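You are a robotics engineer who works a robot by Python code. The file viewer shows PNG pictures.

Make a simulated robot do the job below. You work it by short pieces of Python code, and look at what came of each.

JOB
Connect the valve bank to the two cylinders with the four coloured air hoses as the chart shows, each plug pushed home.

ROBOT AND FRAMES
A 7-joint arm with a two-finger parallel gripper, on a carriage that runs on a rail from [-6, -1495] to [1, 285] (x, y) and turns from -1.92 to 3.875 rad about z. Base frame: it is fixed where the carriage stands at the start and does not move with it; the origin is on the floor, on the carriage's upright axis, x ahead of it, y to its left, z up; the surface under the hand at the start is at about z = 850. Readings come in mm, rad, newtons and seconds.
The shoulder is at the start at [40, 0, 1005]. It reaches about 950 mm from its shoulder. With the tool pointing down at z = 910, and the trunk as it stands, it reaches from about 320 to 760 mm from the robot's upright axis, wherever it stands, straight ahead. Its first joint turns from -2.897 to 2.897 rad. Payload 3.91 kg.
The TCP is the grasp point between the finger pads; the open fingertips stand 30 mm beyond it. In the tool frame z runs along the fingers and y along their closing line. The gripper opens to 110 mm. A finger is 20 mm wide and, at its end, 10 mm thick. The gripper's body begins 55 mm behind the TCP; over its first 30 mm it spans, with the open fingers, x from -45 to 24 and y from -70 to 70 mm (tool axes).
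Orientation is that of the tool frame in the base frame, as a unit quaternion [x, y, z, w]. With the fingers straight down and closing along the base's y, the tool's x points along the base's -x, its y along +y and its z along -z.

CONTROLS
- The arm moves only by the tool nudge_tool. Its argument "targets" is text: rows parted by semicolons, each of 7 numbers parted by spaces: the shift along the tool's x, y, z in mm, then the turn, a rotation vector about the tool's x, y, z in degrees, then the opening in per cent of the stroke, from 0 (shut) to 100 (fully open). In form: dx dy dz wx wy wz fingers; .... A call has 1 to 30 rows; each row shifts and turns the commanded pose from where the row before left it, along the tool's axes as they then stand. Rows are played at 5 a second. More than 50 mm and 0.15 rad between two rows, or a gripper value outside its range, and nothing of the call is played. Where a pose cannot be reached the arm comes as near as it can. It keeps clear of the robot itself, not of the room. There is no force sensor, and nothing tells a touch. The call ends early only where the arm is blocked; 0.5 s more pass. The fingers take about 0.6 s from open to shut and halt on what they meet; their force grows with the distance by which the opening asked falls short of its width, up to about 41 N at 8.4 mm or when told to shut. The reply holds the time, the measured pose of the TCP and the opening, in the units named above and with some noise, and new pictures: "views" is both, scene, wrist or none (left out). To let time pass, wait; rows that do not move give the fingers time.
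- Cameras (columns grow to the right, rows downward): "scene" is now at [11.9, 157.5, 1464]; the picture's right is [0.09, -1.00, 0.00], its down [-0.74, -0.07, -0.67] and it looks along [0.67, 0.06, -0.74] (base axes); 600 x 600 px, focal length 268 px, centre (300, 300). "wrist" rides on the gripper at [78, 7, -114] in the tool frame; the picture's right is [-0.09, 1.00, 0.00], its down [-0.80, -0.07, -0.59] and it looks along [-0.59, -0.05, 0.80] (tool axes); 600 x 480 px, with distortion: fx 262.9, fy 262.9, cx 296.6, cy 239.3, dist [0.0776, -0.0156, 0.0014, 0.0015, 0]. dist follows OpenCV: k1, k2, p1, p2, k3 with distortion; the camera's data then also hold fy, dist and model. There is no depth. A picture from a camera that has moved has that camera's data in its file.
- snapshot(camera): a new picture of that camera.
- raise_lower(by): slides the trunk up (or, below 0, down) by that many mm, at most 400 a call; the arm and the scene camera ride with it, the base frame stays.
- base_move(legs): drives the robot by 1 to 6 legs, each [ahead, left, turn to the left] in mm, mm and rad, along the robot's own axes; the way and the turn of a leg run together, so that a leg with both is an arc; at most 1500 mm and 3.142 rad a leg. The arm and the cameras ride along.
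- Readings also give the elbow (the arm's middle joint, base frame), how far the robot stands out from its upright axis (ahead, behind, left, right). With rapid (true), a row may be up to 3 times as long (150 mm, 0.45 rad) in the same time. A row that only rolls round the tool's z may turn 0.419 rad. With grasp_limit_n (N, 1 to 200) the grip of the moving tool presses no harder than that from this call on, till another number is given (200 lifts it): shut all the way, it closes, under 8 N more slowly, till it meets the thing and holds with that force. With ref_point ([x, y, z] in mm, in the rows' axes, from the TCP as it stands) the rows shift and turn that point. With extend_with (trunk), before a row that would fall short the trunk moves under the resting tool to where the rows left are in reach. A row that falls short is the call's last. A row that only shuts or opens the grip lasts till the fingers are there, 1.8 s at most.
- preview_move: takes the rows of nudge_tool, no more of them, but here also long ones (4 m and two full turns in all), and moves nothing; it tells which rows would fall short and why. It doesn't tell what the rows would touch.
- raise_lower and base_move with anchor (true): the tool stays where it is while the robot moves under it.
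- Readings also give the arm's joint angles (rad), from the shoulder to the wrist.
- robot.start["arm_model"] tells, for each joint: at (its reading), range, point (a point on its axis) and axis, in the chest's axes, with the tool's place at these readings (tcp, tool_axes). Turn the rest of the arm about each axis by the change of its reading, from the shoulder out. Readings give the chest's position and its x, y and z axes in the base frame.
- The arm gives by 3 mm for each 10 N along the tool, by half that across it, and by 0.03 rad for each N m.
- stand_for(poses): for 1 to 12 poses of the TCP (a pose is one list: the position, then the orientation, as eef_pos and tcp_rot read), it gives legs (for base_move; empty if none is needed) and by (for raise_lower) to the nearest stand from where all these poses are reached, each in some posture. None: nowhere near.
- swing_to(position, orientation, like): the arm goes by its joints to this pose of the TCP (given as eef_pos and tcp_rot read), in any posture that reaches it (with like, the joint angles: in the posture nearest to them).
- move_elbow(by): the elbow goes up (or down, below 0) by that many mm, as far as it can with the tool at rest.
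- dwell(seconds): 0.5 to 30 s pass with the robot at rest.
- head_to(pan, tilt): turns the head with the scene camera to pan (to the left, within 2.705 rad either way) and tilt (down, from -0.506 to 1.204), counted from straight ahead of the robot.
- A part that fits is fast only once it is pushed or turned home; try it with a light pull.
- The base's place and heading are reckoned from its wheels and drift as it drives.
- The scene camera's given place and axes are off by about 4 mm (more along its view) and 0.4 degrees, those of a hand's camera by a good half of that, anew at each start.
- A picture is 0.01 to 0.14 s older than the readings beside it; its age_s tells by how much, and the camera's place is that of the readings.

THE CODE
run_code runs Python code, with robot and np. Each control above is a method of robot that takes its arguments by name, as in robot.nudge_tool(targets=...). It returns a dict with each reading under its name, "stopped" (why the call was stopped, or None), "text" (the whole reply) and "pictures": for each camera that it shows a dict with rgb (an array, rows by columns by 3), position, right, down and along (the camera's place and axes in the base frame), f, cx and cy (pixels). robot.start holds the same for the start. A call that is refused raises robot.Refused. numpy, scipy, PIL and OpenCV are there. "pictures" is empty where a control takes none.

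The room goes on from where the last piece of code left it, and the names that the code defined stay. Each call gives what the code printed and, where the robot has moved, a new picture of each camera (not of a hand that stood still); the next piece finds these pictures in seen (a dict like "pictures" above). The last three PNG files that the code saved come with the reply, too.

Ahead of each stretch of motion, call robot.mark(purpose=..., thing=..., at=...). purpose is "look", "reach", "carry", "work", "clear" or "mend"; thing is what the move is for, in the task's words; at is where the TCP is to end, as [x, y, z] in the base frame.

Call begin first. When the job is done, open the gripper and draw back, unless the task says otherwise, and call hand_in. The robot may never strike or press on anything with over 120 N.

Request:
begin()

```text
The code runs in /workdir/runs/start0.
t: 0.0
eef_pos: [414.7, 265.7, 1247.1]
tcp_rot: [0.0, 1.0, 0.0, 0.0]
gripper_width: 109.7
joint angles: [-0.421, 0.187, 0.248, 1.267, -0.045, 1.693, 0.658]
elbow: [133.8, 53.0, 1369.0]
trunk travel left (down, up): [-450.0, 140.0]
robot x, y, heading: [1.3, 1.0, 0.005]
stands out: [468.0, 209.0, 496.0, 1705.0]
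chest position: [-0.0, 0.1, 1006.3]
chest axes: [[1.0, 0.0, 0.0], [0.0, 1.0, 0.0], [0.0, 0.0, 1.0]]
head pan, tilt: [0.094, 0.836]
at 0 s; pictures: scene, wrist
```

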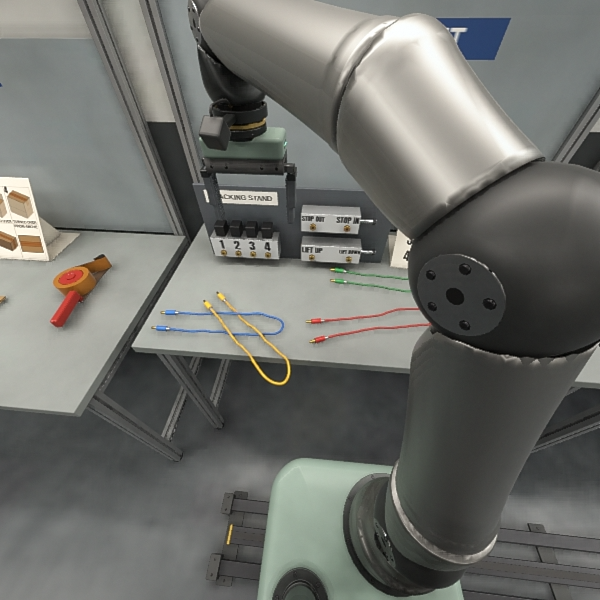

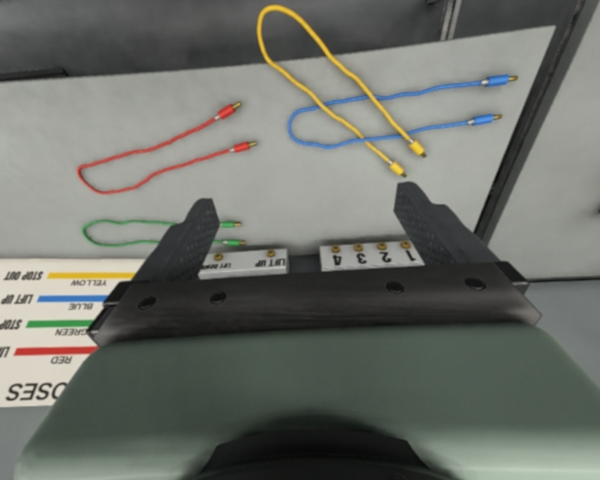

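```python
import numpy as np, cv2, json
from PIL import Image
s=robot.start
for k,v in s.items():
    if k=='pictures':
        for c,p in v.items():
            print(c,{kk:(vv if kk!='rgb' else vv.shape) for kk,vv in p.items()})
    else: print(k,':',v)
def save(p,name,box=None,sc=3):
    im=p['rgb'] if isinstance(p,dict) else p
    im=np.asarray(im).astype(np.uint8)
    if box: im=im[box[1]:box[3],box[0]:box[2]]
    im=cv2.resize(im,None,fx=sc,fy=sc,interpolation=cv2.INTER_CUBIC)
    Image.fromarray(im).save(name)
save(s['pictures']['scene'],'a.png',(130,160,450,400),4)
save(s['pictures']['wrist'],'b.png',None,2.5)
```

```text
stopped : None
text : t: 0.0
eef_pos: [414.7, 265.7, 1247.1]
tcp_rot: [0.0, 1.0, 0.0, 0.0]
gripper_width: 109.7
joint angles: [-0.421, 0.187, 0.248, 1.267, -0.045, 1.693, 0.658]
elbow: [133.8, 53.0, 1369.0]
trunk travel left (down, up): [-450.0, 140.0]
robot x, y, heading: [1.3, 1.0, 0.005]
stands out: [468.0, 209.0, 496.0, 1705.0]
chest position: [-0.0, 0.1, 1006.3]
chest axes: [[1.0, 0.0, 0.0], [0.0, 1.0, 0.0], [0.0, 0.0, 1.0]]
head pan, tilt: [0.094, 0.836]
t : 0.0
eef_pos : [414.7, 265.7, 1247.1]
tcp_rot : [0.0, 1.0, 0.0, 0.0]
gripper_width : 109.7
joint angles : [-0.421, 0.187, 0.248, 1.267, -0.045, 1.693, 0.658]
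elbow : [133.8, 53.0, 1369.0]
trunk travel left (down, up) : [-450.0, 140.0]
robot x, y, heading : [1.3, 1.0, 0.005]
stands out : [468.0, 209.0, 496.0, 1705.0]
chest position : [-0.0, 0.1, 1006.3]
chest axes : [[1.0, 0.0, 0.0], [0.0, 1.0, 0.0], [0.0, 0.0, 1.0]]
head pan, tilt : [0.094, 0.836]
scene {'position': array([  11.9,  157.5, 1464. ]), 'right': array([ 0.0946, -0.9955,  0.    ]), 'down': array([-0.7391, -0.0702, -0.6699]), 'along': array([ 0.6669,  0.0634, -0.7424]), 'f': 268.1, 'cx': 300.0, 'cy': 300.0, 'age_s': 0.048, 'rgb': (600, 600, 3)}
wrist {'position': array([ 336.6,  272. , 1362.3]), 'right': array([ 8.770e-02,  9.962e-01, -2.000e-04]), 'down': array([ 0.8014, -0.0704,  0.5939]), 'along': array([ 0.5916, -0.0522, -0.8046]), 'f': 262.9, 'cx': 296.6, 'cy': 239.3, 'fy': 262.9, 'dist': array([ 0.0776, -0.0156,  0.0014,  0.0015,  0.    ]), 'model': 'radial', 'age_s': 0.037, 'rgb': (480, 600, 3)}
arm_model : {'at': [-0.41993, 0.18658, 0.24766, 1.26746, -0.04625, 1.69297, 0.65799], 'range': [[-2.86234, 2.86234], [-1.46608, 2.05949], [-2.56563, 2.56563], [0.03491, 2.56563], [-2.86234, 2.86234], [-2.00713, 2.00713], [-3.00197, 3.00197]], 'point': [[40.0, 0.0, -160.0], [40.0, 0.0, 0.0], [59.3, 8.6, 112.0], [133.5, 51.9, 366.6], [221.4, 117.6, 418.1], [413.6, 266.1, 448.0], [413.7, 266.1, 378.0]], 'axis': [[0.0, 0.0, -1.0], [-0.4077, 0.9131, 0.0], [0.1694, 0.0756, 0.9827], [-0.6151, 0.7871, 0.0455], [0.7854, 0.6068, 0.1219], [-0.6113, 0.7914, -0.0004], [0.0002, -0.0003, -1.0]], 'slides': [False, False, False, False, False, False, False], 'tcp': [413.7, 266.1, 243.0], 'tool_axes': [[-1.0, 0.0003, -0.0002], [0.0003, 1.0, -0.0003], [0.0002, -0.0003, -1.0]]}
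at 0 s; pictures: a.png, b.png
```

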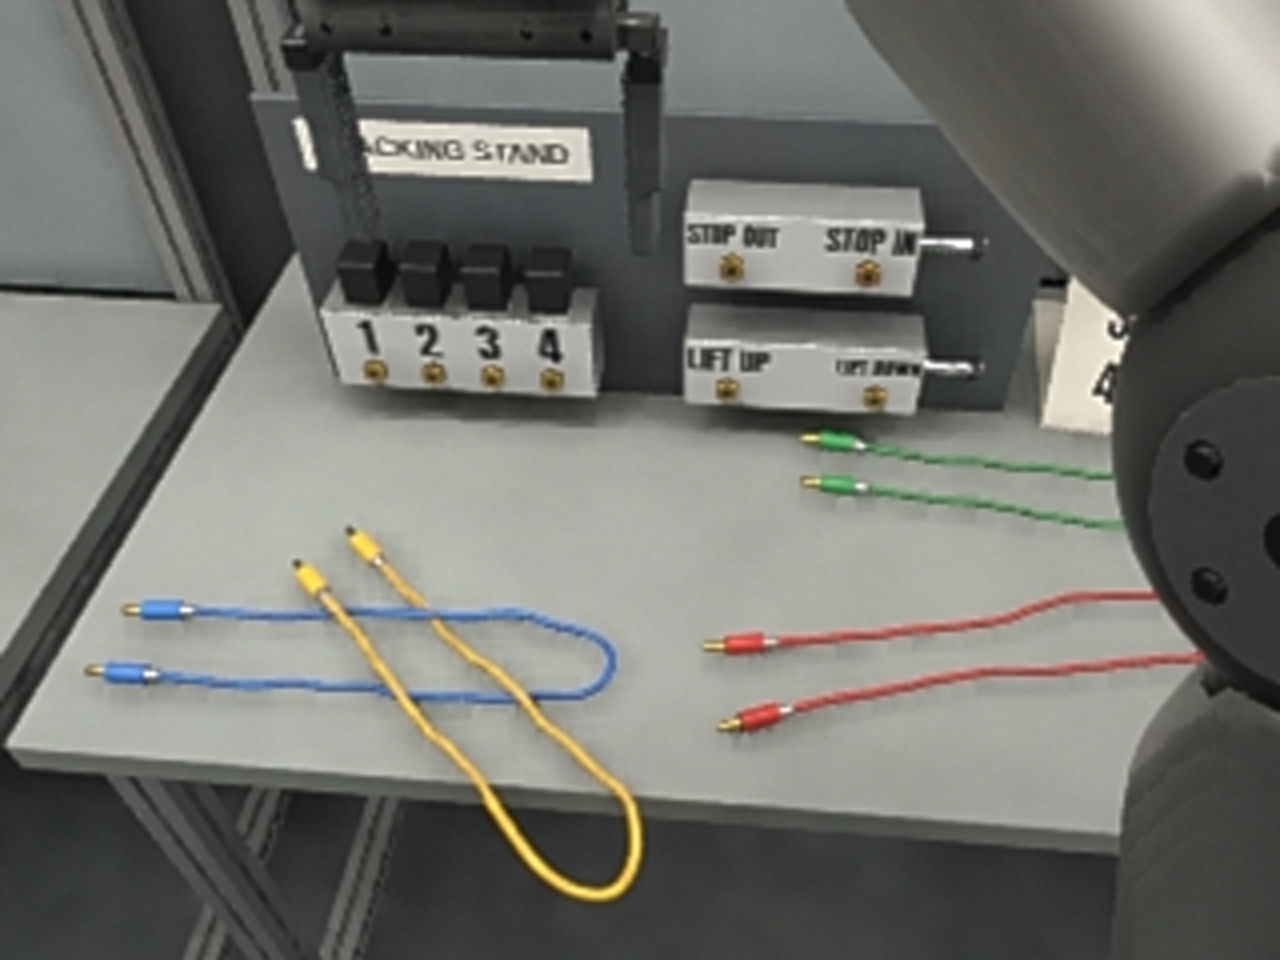

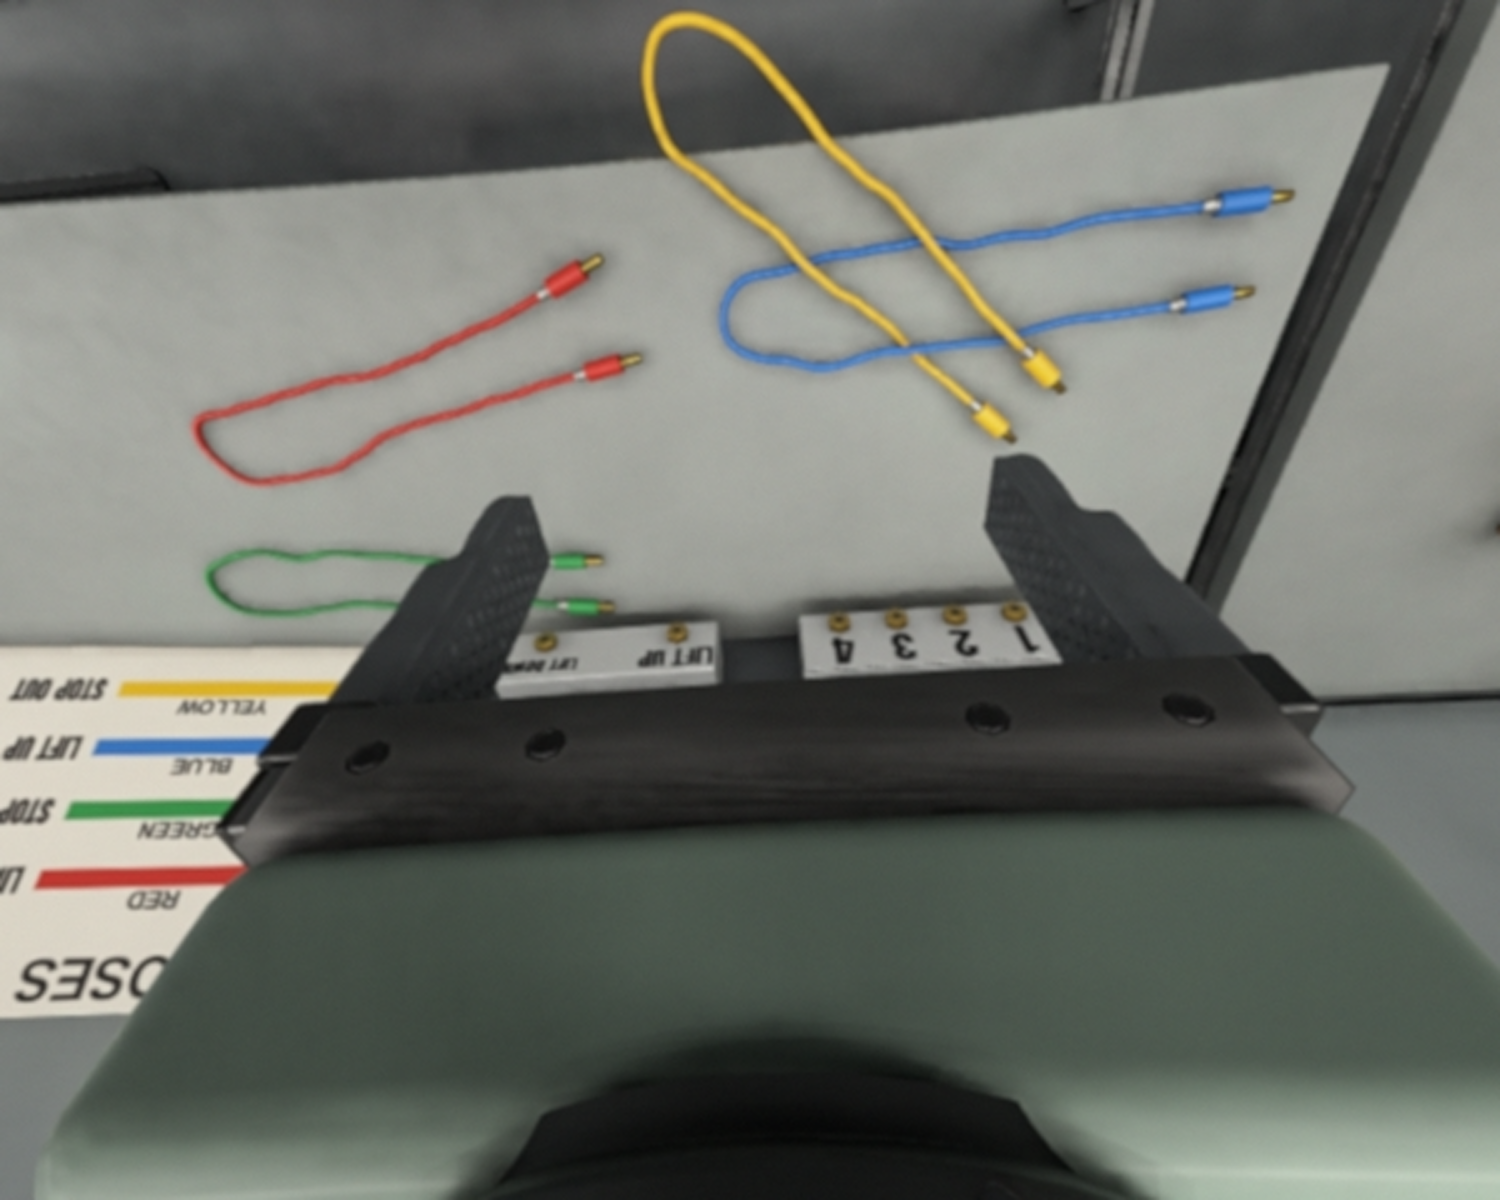

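```python
from scipy.spatial.transform import Rotation as R
def ray(p,u,v):
    if 'dist' in p and p.get('dist') is not None:
        K=np.array([[p['f'],0,p['cx']],[0,p.get('fy',p['f']),p['cy']],[0,0,1.]])
        xy=cv2.undistortPointsIter(np.array([[[u,v]]],float),K,np.array(p['dist'],float),None,None,(cv2.TERM_CRITERIA_COUNT|cv2.TERM_CRITERIA_EPS,50,1e-9))[0,0]
    else: xy=np.array([(u-p['cx'])/p['f'],(v-p['cy'])/p['f']])
    d=xy[0]*np.array(p['right'])+xy[1]*np.array(p['down'])+np.array(p['along'])
    return np.array(p['position'],float),d/np.linalg.norm(d)
def proj(p,X):
    X=np.atleast_2d(np.array(X,float))-np.array(p['position'])
    c=np.stack([X@np.array(p['right']),X@np.array(p['down']),X@np.array(p['along'])],1)
    K=np.array([[p['f'],0,p['cx']],[0,p.get('fy',p['f']),p['cy']],[0,0,1.]])
    d=np.array(p['dist'],float) if p.get('dist') is not None else np.zeros(5)
    return cv2.projectPoints(c,np.zeros(3),np.zeros(3),K,d)[0][:,0]
def tri(*rs):
    A=np.zeros((3,3));b=np.zeros(3)
    for o,d in rs:
        M=np.eye(3)-np.outer(d,d);A+=M;b+=M@o
    X=np.linalg.solve(A,b)
    return X,[round(float(np.linalg.norm(np.cross(X-o,d))),2) for o,d in rs]
def onz(p,u,v,z):
    o,d=ray(p,u,v);return o+d*(z-o[2])/d[2]
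def onx(p,u,v,x):
    o,d=ray(p,u,v);return o+d*(x-o[0])/d[0]
np.set_printoptions(precision=1,suppress=True,linewidth=160)
S0=s['pictures']['scene'];W0=s['pictures']['wrist']
def sa(u,v): return (130+(u+.5)/4-.5,160+(v+.5)/4-.5)
def wb(u,v): return ((u+.5)/2.5-.5,(v+.5)/2.5-.5)
pairs={'p1':((374,371),(1014,611)),'p2':((433,374),(955,615)),'p3':((492,377),(896,619)),'p4':((551,380),(839,623)),
'LU':((727,389),(677,633)),'LD':((875,397),(545,641)),
'blueA':((162,609),(1207,298)),'blueB':((126,672),(1244,201)),'yelA':((365,546),(993,421)),'yelB':((311,578),(1043,370)),
'redA':((744,643),(602,367)),'redB':((761,716),(566,278)),'grA':((838,441),(583,606)),'grB':((838,484),(568,561)),'corner':((8,748),(1388,65)),
'vb_br':((596,396),(799,616))}
for k,(a,b) in pairs.items():
    print(k,*tri(ray(S0,*sa(*a)),ray(W0,*wb(*b))))
save(S0,'a.png',(200,200,400,290),8)
save(W0,'b.png',(190,220,440,290),6)
save(S0,'c.png',(140,280,260,345),10)
```

```text
p1 [709.2 480.6 900.4] [3.43, 3.43]
p2 [706.1 428.9 904. ] [3.07, 3.07]
p3 [702.2 377.3 908.3] [3.26, 3.26]
p4 [699.5 327.4 911.5] [3.17, 3.17]
LU [694.7 184.3 916.7] [1.62, 1.62]
LD [693.7  67.1 917.5] [0.39, 0.39]
blueA [480.7 588.2 848.4] [1.53, 1.53]
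blueB [423.9 591.5 846.6] [0.92, 0.92]
yelA [553.  453.7 853.9] [2.01, 2.01]
yelB [516.8 484.6 853.8] [2.07, 2.07]
redA [480.5 156.  862.3] [1.79, 1.79]
redB [421.7 142.4 858.4] [0.34, 0.34]
grA [694.   91.  868.7] [0.57, 0.57]
grB [642.3  90.5 869.4] [1.48, 1.48]
corner [364.6 655.8 831.5] [0.14, 0.14]
vb_br [702.5 292.7 894.7] [2.08, 2.08]
at 0 s; pictures: a.png, b.png, c.png
```

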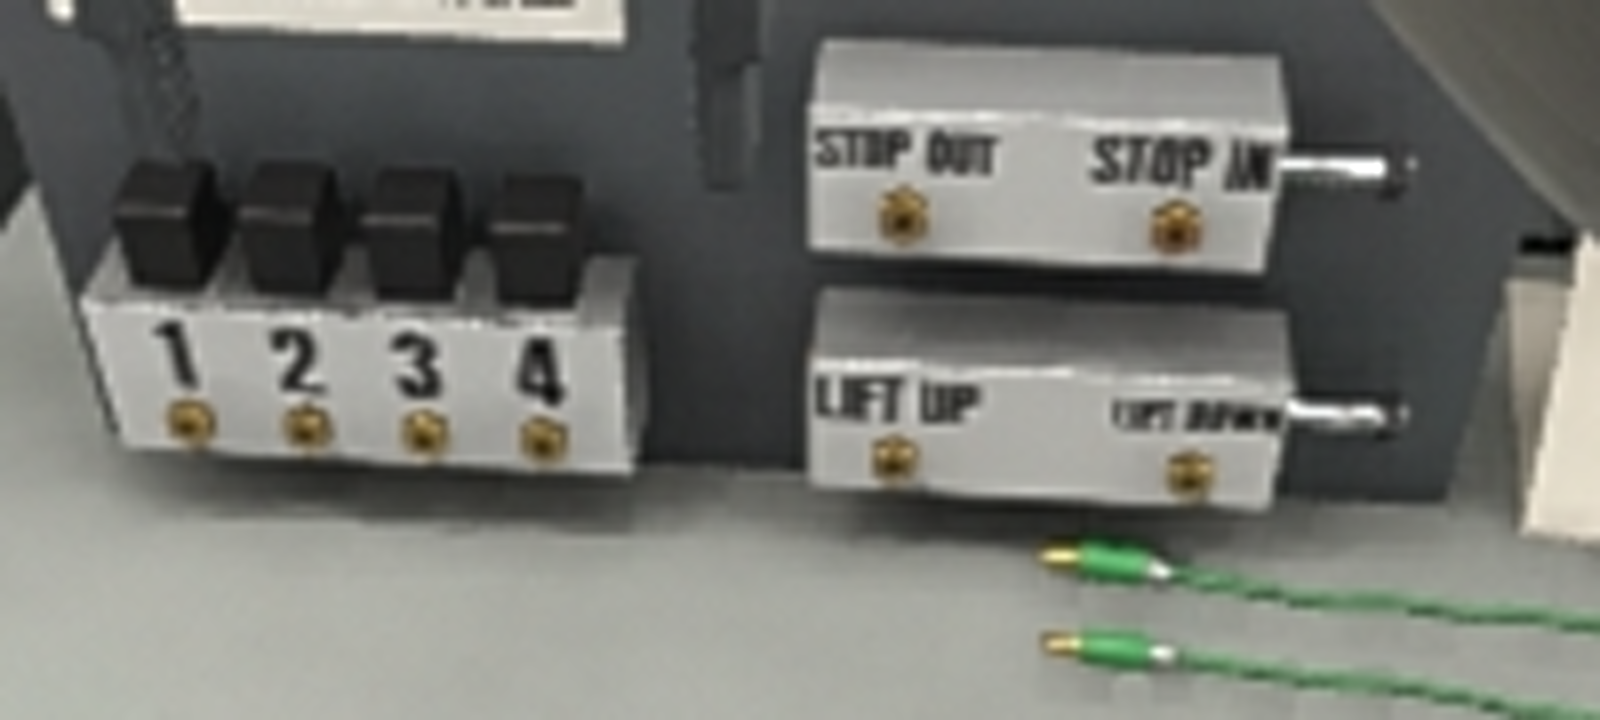

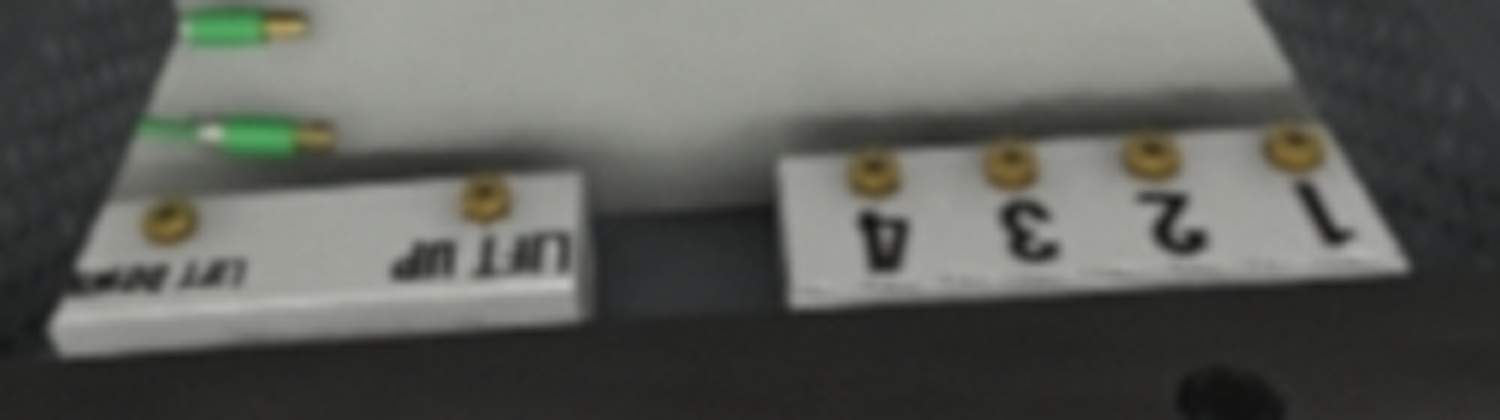

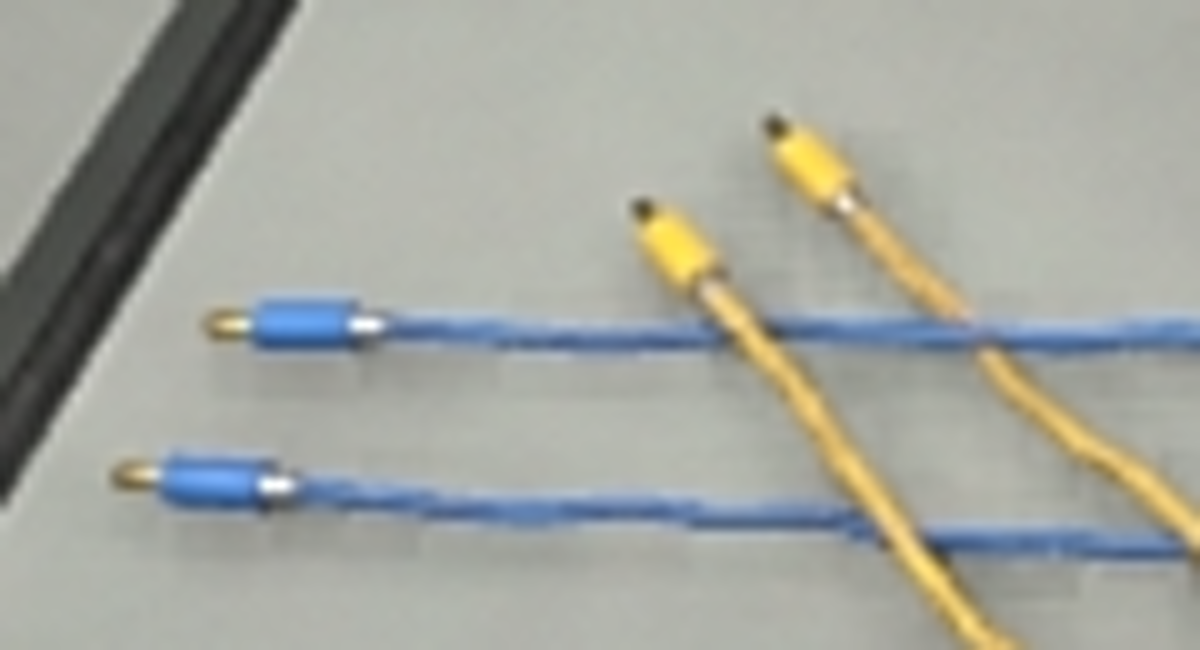

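```python
import time
def avg(cam,n=8):
    ps=[robot.snapshot(camera=cam) for i in range(n)]
    p=dict(ps[-1]['pictures'][cam])
    p['rgb']=np.mean([q['pictures'][cam]['rgb'].astype(float) for q in ps],0)
    for k in ('position','right','down','along'):
        p[k]=np.mean([q['pictures'][cam][k] for q in ps],0)
    p['rd']=ps[-1]
    return p
t0=time.time()
S0=avg('scene');W0=avg('wrist')
print(time.time()-t0)
print({k:v for k,v in S0['rd'].items() if k not in('pictures','text')})
print(S0['position'],W0['position'])
save(W0,'a.png',(240,0,540,200),5)
save(S0,'b.png',(140,280,310,400),9)
save(S0,'c.png',(290,200,450,360),8)
```

```text
7.090267181396484
{'stopped': None, 'taken': ''}
[  11.9  157.5 1464. ] [ 336.6  272.  1362.3]
at 0 s; pictures: a.png, b.png, c.png
```

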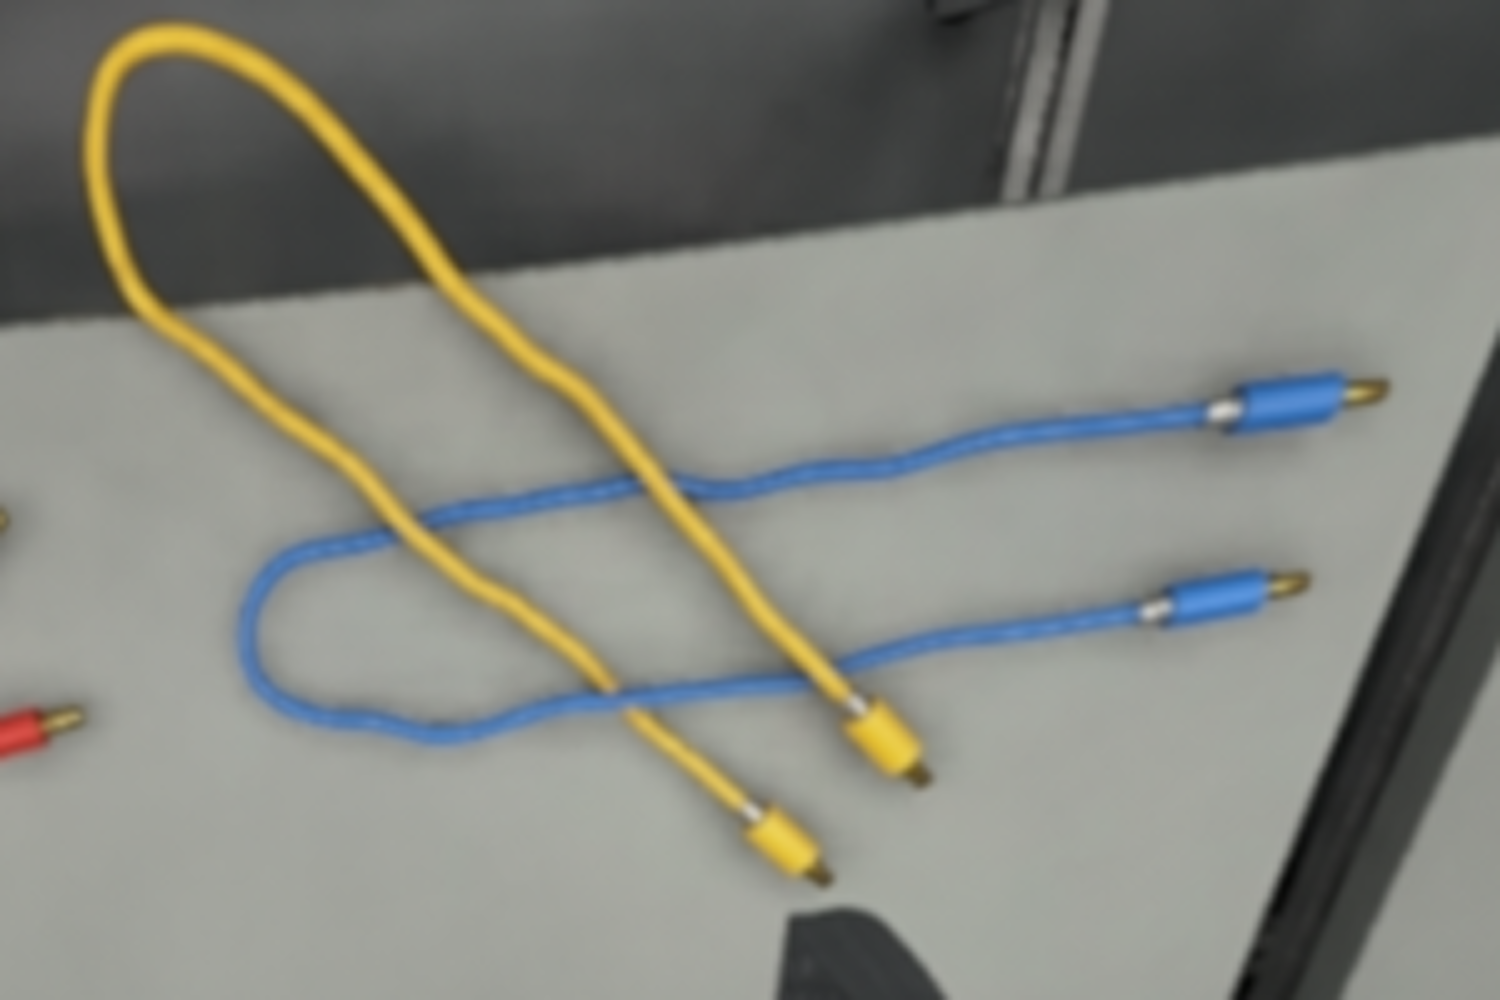

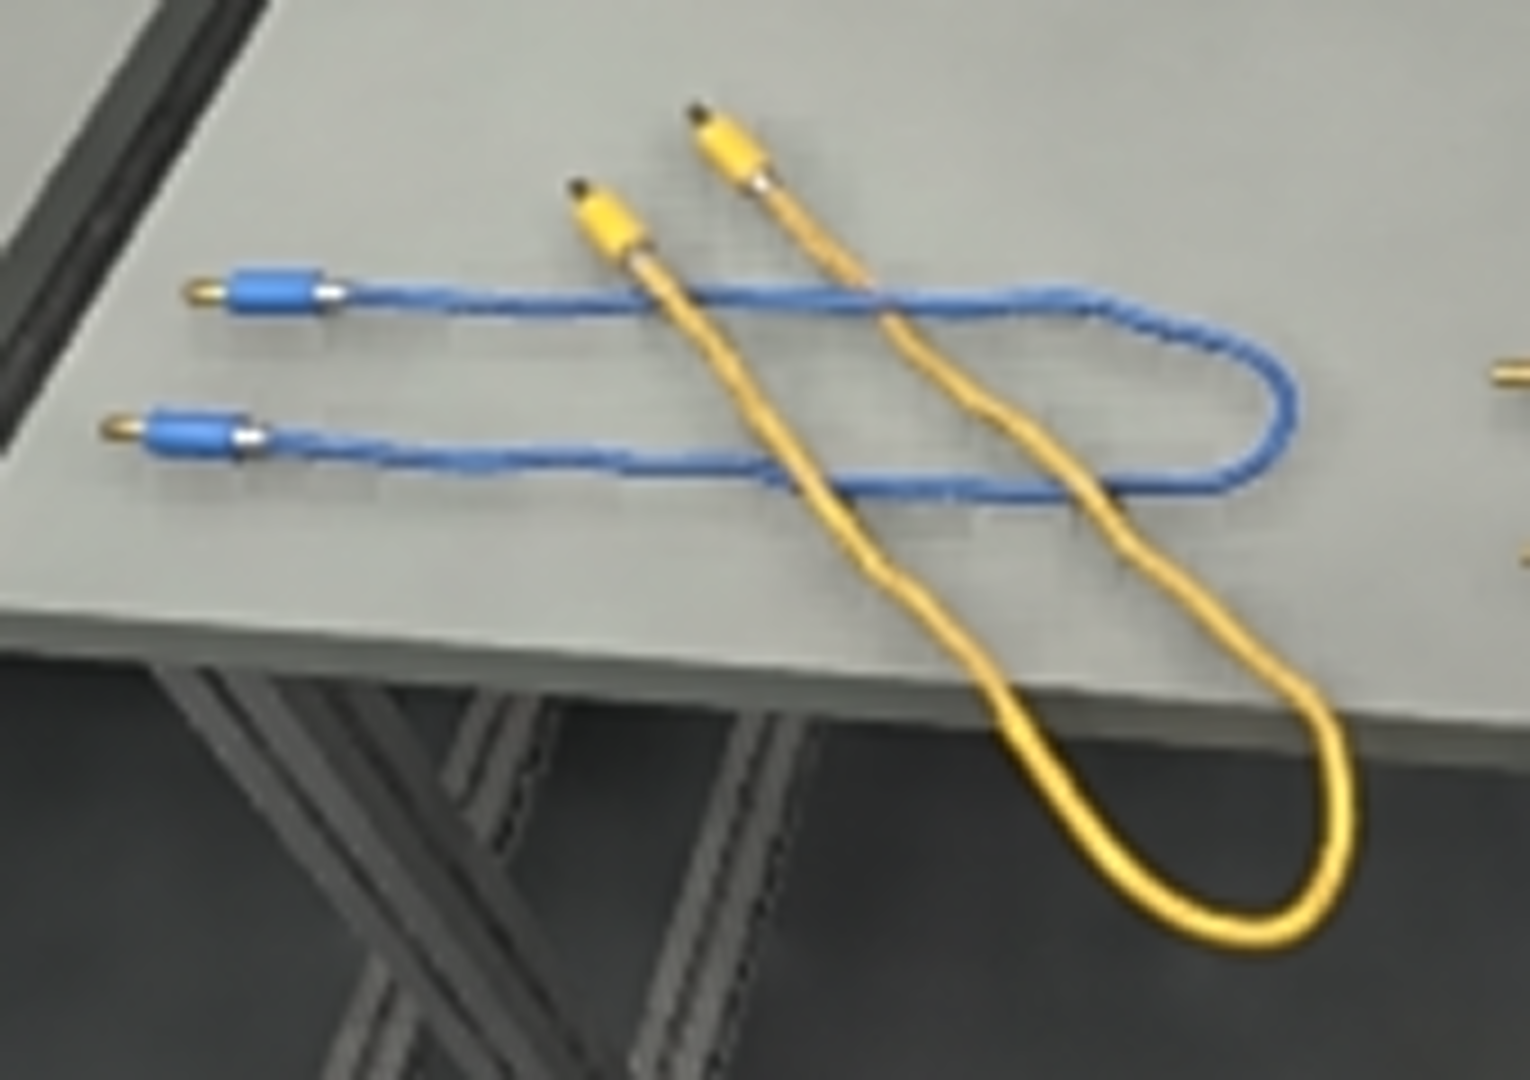

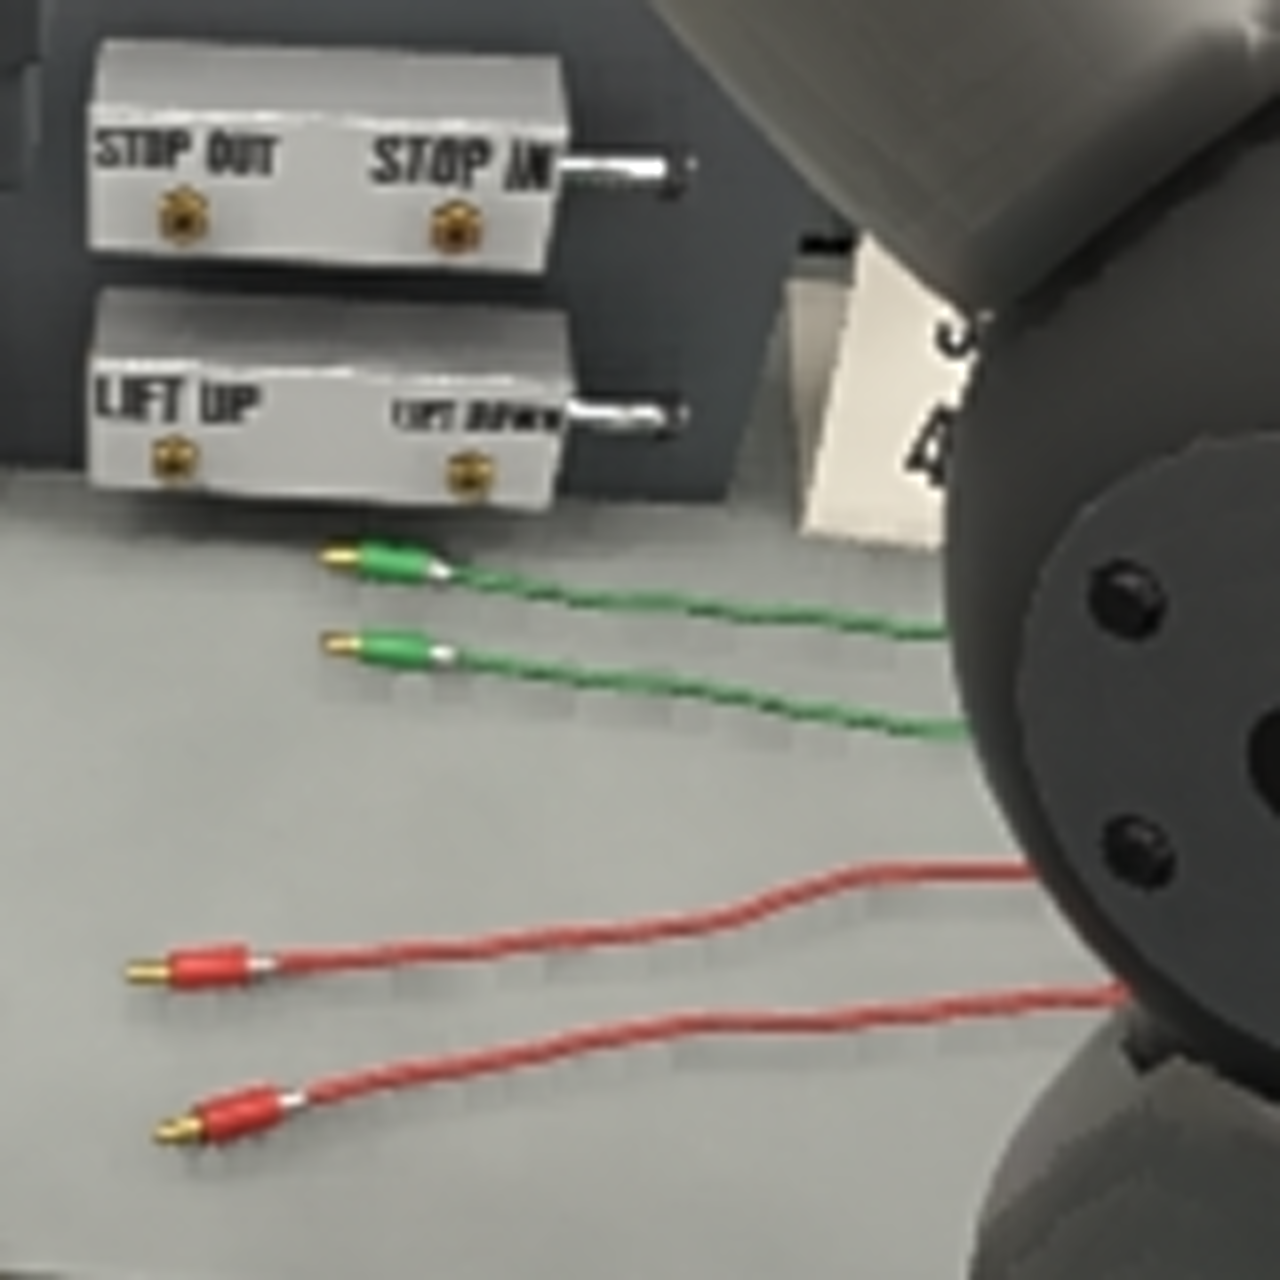

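```python
from scipy.optimize import least_squares
def cr(box,sc): return lambda u,v:(box[0]+(u+.5)/sc-.5,box[1]+(v+.5)/sc-.5)
wa=cr((240,0),5); sb=cr((140,280),9); sc_=cr((290,200),8)
def corr(p,e):
    # e: 3 transl (cam axes, mm), 3 rot (cam axes, deg)
    Rm=np.stack([p['right'],p['down'],p['along']],1)
    U,_,Vt=np.linalg.svd(Rm);Rm=U@Vt
    q=dict(p);q['position']=np.array(p['position'])+Rm@e[:3]
    Rn=Rm@R.from_rotvec(np.radians(e[3:6])).as_matrix()
    q['right'],q['down'],q['along']=Rn[:,0],Rn[:,1],Rn[:,2]
    return q
def blob(p,u,v,kind,r=7):
    im=p['rgb'];u0,v0=int(round(u)),int(round(v))
    sub=im[v0-r:v0+r+1,u0-r:u0+r+1].astype(float)
    if kind=='brass': w=np.clip(sub[...,0]-sub[...,2]-12,0,None)
    yy,xx=np.mgrid[-r:r+1,-r:r+1]
    w=w*((xx**2+yy**2)<=r*r)
    return (u0+(w*xx).sum()/w.sum(),v0+(w*yy).sum()/w.sum())
P={}
for k in ['p1','p2','p3','p4','LU','LD']:
    a,b=pairs[k];P[k]=(blob(S0,*sa(*a),'brass',5),blob(W0,*wb(*b),'brass',6))
P['bA_fer']=(sb(330,292),wa(1155,610));P['bA_tip']=(sb(186,293),wa(1308,581))
P['bB_fer']=(sb(249,437),wa(1224,411));P['bB_tip']=(sb(102,428),wa(1388,390))
P['yA_fer']=(sb(761,184),wa(752,812));P['yA_tip']=(sb(695,110),wa(826,881))
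P['yB_fer']=(sb(637,260),wa(856,706));P['yB_tip']=(sb(575,185),wa(924,779))
P['rA_fer']=(sc_(263,964),wb(579,376));P['rA_tip']=(sc_(126,972),wb(641,358))
P['rB_fer']=(sc_(292,1101),wb(543,293));P['rB_tip']=(sc_(155,1136),wb(602,259))
wb2=cr((190,220),6)
P['gA_fer']=(sc_(440,570),wb2(210,133));P['gA_tip']=(sc_(322,555),wb2(335,137))
P['gB_tip']=(sc_(322,643),wb2(308,27))
P['corner']=(sa(8,748),wb(1388,65))
P['yloop']=(sb(1275,930),wa(165,40))
P['yk1']=(sb(1305,695),wa(145,303));P['yk2']=(sb(1010,715),wa(445,275));P['yk3']=(sb(880,570),wa(575,380));P['yk4']=(sb(1125,540),wa(345,460))
keys=[k for k in P if not k.startswith('yk') and k!='yloop']
def res(x):
    es,ew=x[:6],x[6:12];Sx,Wx=corr(S0,es),corr(W0,ew)
    r=list(es/np.array([3,3,5,.3,.3,.3]))+list(ew/np.array([1.5,1.5,2.5,.2,.2,.2]))
    X=x[12:].reshape(-1,3);D=dict(zip(keys,X))
    for k in keys:
        r+=list((proj(Sx,D[k])[0]-P[k][0])/.4)+list((proj(Wx,D[k])[0]-P[k][1])/.4)
    zs=[D[k][2] for k in keys if k[0] in 'brg']
    r+=list((np.array(zs)-np.mean(zs))/1.)+[(np.mean(zs)-857)/3,(D['corner'][2]-np.mean(zs)+7)/2]
    r+=[(D[k][2]-D['p1'][2])/.3 for k in('p2','p3','p4')]+[(D['LU'][2]-D['LD'][2])/.3]
    return np.array(r)
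x0=np.concatenate([np.zeros(12)]+[tri(ray(S0,*P[k][0]),ray(W0,*P[k][1]))[0] for k in keys])
o=least_squares(res,x0);print(o.cost,np.round(o.x[:12],2).tolist())
es,ew=o.x[:6],o.x[6:12]
for k,X in zip(keys,o.x[12:].reshape(-1,3)): print(k,X,tri(ray(corr(S0,es),*P[k][0]),ray(corr(W0,ew),*P[k][1])))
for k in P:
    if k not in keys: print(k,tri(ray(corr(S0,es),*P[k][0]),ray(corr(W0,ew),*P[k][1])))
```

```text
6.797655283406724 [1.95, -2.33, 1.01, -0.15, 0.12, 0.44, 0.39, -0.56, -0.58, -0.04, 0.03, -0.13]
p1 [704.  474.6 908.2] (array([705.3, 475.2, 906.8]), [0.23, 0.23])
p2 [703.6 425.1 908.2] (array([704.1, 425.3, 907.7]), [0.04, 0.04])
p3 [703.6 375.1 908.2] (array([702.2, 374.8, 909.7]), [0.04, 0.04])
p4 [703.3 325.7 908.2] (array([703.1, 325.7, 908.4]), [0.12, 0.12])
LU [704.7 181.3 906.9] (array([703.3, 181.4, 908.6]), [0.38, 0.38])
LD [705.1  61.6 906.9] (array([706.2,  61.1, 905.8]), [0.39, 0.39])
bA_fer [479.7 563.5 856.5] (array([479. , 562.6, 858.3]), [0.13, 0.13])
bA_tip [475.9 610.6 856.4] (array([475.7, 610.3, 857. ]), [0.05, 0.05])
bB_fer [421.3 565.6 856.5] (array([421. , 564.9, 857.9]), [0.17, 0.17])
bB_tip [421.3 613.2 856.4] (array([421.3, 613. , 856.6]), [0.04, 0.04])
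yA_fer [537.  435.6 858.5] (array([537. , 435.6, 858.5]), [0.06, 0.06])
yA_tip [567.5 467.5 860.1] (array([567.6, 467.5, 860. ]), [0.09, 0.09])
yB_fer [500.9 467.6 858.1] (array([501. , 467.5, 858.1]), [0.15, 0.15])
yB_tip [530.1 497.  859.8] (array([530. , 497.2, 859.9]), [0.35, 0.35])
rA_fer [488.  134.6 856.2] (array([488.2, 134.6, 855.4]), [0.59, 0.59])
rA_tip [478.9 183.6 856.4] (array([478.6, 183.6, 857.3]), [0.07, 0.07])
rB_fer [430.1 123.2 856.2] (array([430.2, 123.2, 855.4]), [0.32, 0.32])
rB_tip [412.4 168.9 856.1] (array([412.7, 168.7, 854.5]), [0.15, 0.15])
gA_fer [701.4  67.2 856.5] (array([699. ,  68.1, 859.7]), [0.28, 0.28])
gA_tip [707.4 116.5 856.5] (array([704.9, 117.2, 859.5]), [0.14, 0.14])
gB_tip [654.5 116.5 856.3] (array([654.8, 116.4, 855.9]), [0.0, 0.0])
corner [362.2 643.7 847.7] (array([362.8, 645.6, 844.2]), [0.8, 0.8])
yloop (array([299.9, 234.6, 830.1]), [4.59, 4.59])
yk1 (array([357.6, 226.9, 861.4]), [0.65, 0.65])
yk2 (array([361.3, 319.7, 828.6]), [2.12, 2.12])
yk3 (array([390.3, 359.5, 857.3]), [0.86, 0.86])
yk4 (array([403.9, 286.4, 862.6]), [0.75, 0.75])
at 0 s; pictures: none, as the robot has not moved
```

```python
S0c,W0c=corr(S0,es),corr(W0,ew)
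save(W0,'a.png',(130,180,250,300),10)
save(W0,'b.png',(380,170,500,290),10)
save(S0,'c.png',(180,90,320,240),8)
za=cr((200,200),8)
for n,(u,v) in {'SO':(903,217),'SI':(1176,229),'LU':(894,458),'LD':(1190,474)}.items(): print(n,onx(S0c,*za(u,v),704.5))
for n,(u,v) in {'lowcyl bl':(810,487),'lowcyl br':(1272,510),'lowcyl tl':(812,357),'lowcyl tr':(1298,380),'up bl':(808,247),'up br':(1265,272),'up tl':(808,103),'up tr':(1288,125),'vb bl':(125,447),'vb br':(633,473),'vb tl':(83,297),'vb tr':(622,323)}.items(): print(n,onx(S0c,*za(u,v),711))
for n,(u,v) in {'panel r':(1447,500),'panel m':(720,468),'chart':(1523,533)}.items(): print(n,onz(S0c,*za(u,v),850))
def pose(psi,th=30,phi=0):
    psi,th=np.radians(psi),np.radians(th)
    h=np.array([np.cos(psi),np.sin(psi),0]);Z=np.array([0,0,1.])
    z=np.sin(th)*h-np.cos(th)*Z;x=-np.cos(th)*h-np.sin(th)*Z
    M=np.stack([x,np.cross(z,x),z],1)
    return R.from_rotvec(h*np.radians(phi))*R.from_matrix(M)
def P7(g,r,d=26): return [float(v) for v in np.array(g)-d*r.as_matrix()[:,2]]+[float(v) for v in r.as_quat()]
poses=[P7((515,482,857),pose(45)),P7((478,588,857),pose(95)),P7((421,588,857),pose(90)),P7((690,475,908),pose(0)),P7((690,61,908),pose(0)),P7((690,61,1005),pose(0)),P7((654,90,857),pose(80)),P7((421,146,857),pose(110)),P7((483,160,857),pose(100))]
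r=robot.stand_for(poses=poses);print(r['text'])
for p in poses: print(robot.stand_for(poses=[p])['text'])
```

```text
SO [ 704.5  181.1 1020.4]
SI [ 704.5   81.1 1020.6]
LU [704.5 181.3 907.5]
LD [704.5  61.4 907.3]
lowcyl bl [711.  216.3 884.5]
lowcyl br [711.   24.7 885.5]
lowcyl tl [711.  215.4 950.8]
lowcyl tr [711.   25.  951.4]
up bl [ 711.   216.9 1001.3]
up br [711.   45.3 999.7]
up tl [ 711.   216.8 1061.1]
up tr [ 711.    46.7 1060.6]
vb bl [711.  509.8 886.2]
vb br [711.  291.  886.9]
vb tl [711.  508.4 962.2]
vb tr [711.  290.6 962.5]
panel r [766.9 -60.5 850. ]
panel m [762.2 261.3 850. ]
chart [747.3 -90.8 850. ]
legs: [[0.6, 145.8, 0.0]]
by: 0.0
legs: []
by: 0.0
legs: [[0.3, 70.8, 0.0]]
by: 0.0
legs: [[0.3, 69.8, 0.0]]
by: 0.0
legs: [[1.0, 230.1, 0.0]]
by: 0.0
legs: []
by: 0.0
legs: []
by: 0.0
legs: []
by: 0.0
legs: []
by: 0.0
legs: []
by: 0.0
at 0 s; pictures: scene, wrist, a.png, b.png, c.png
```

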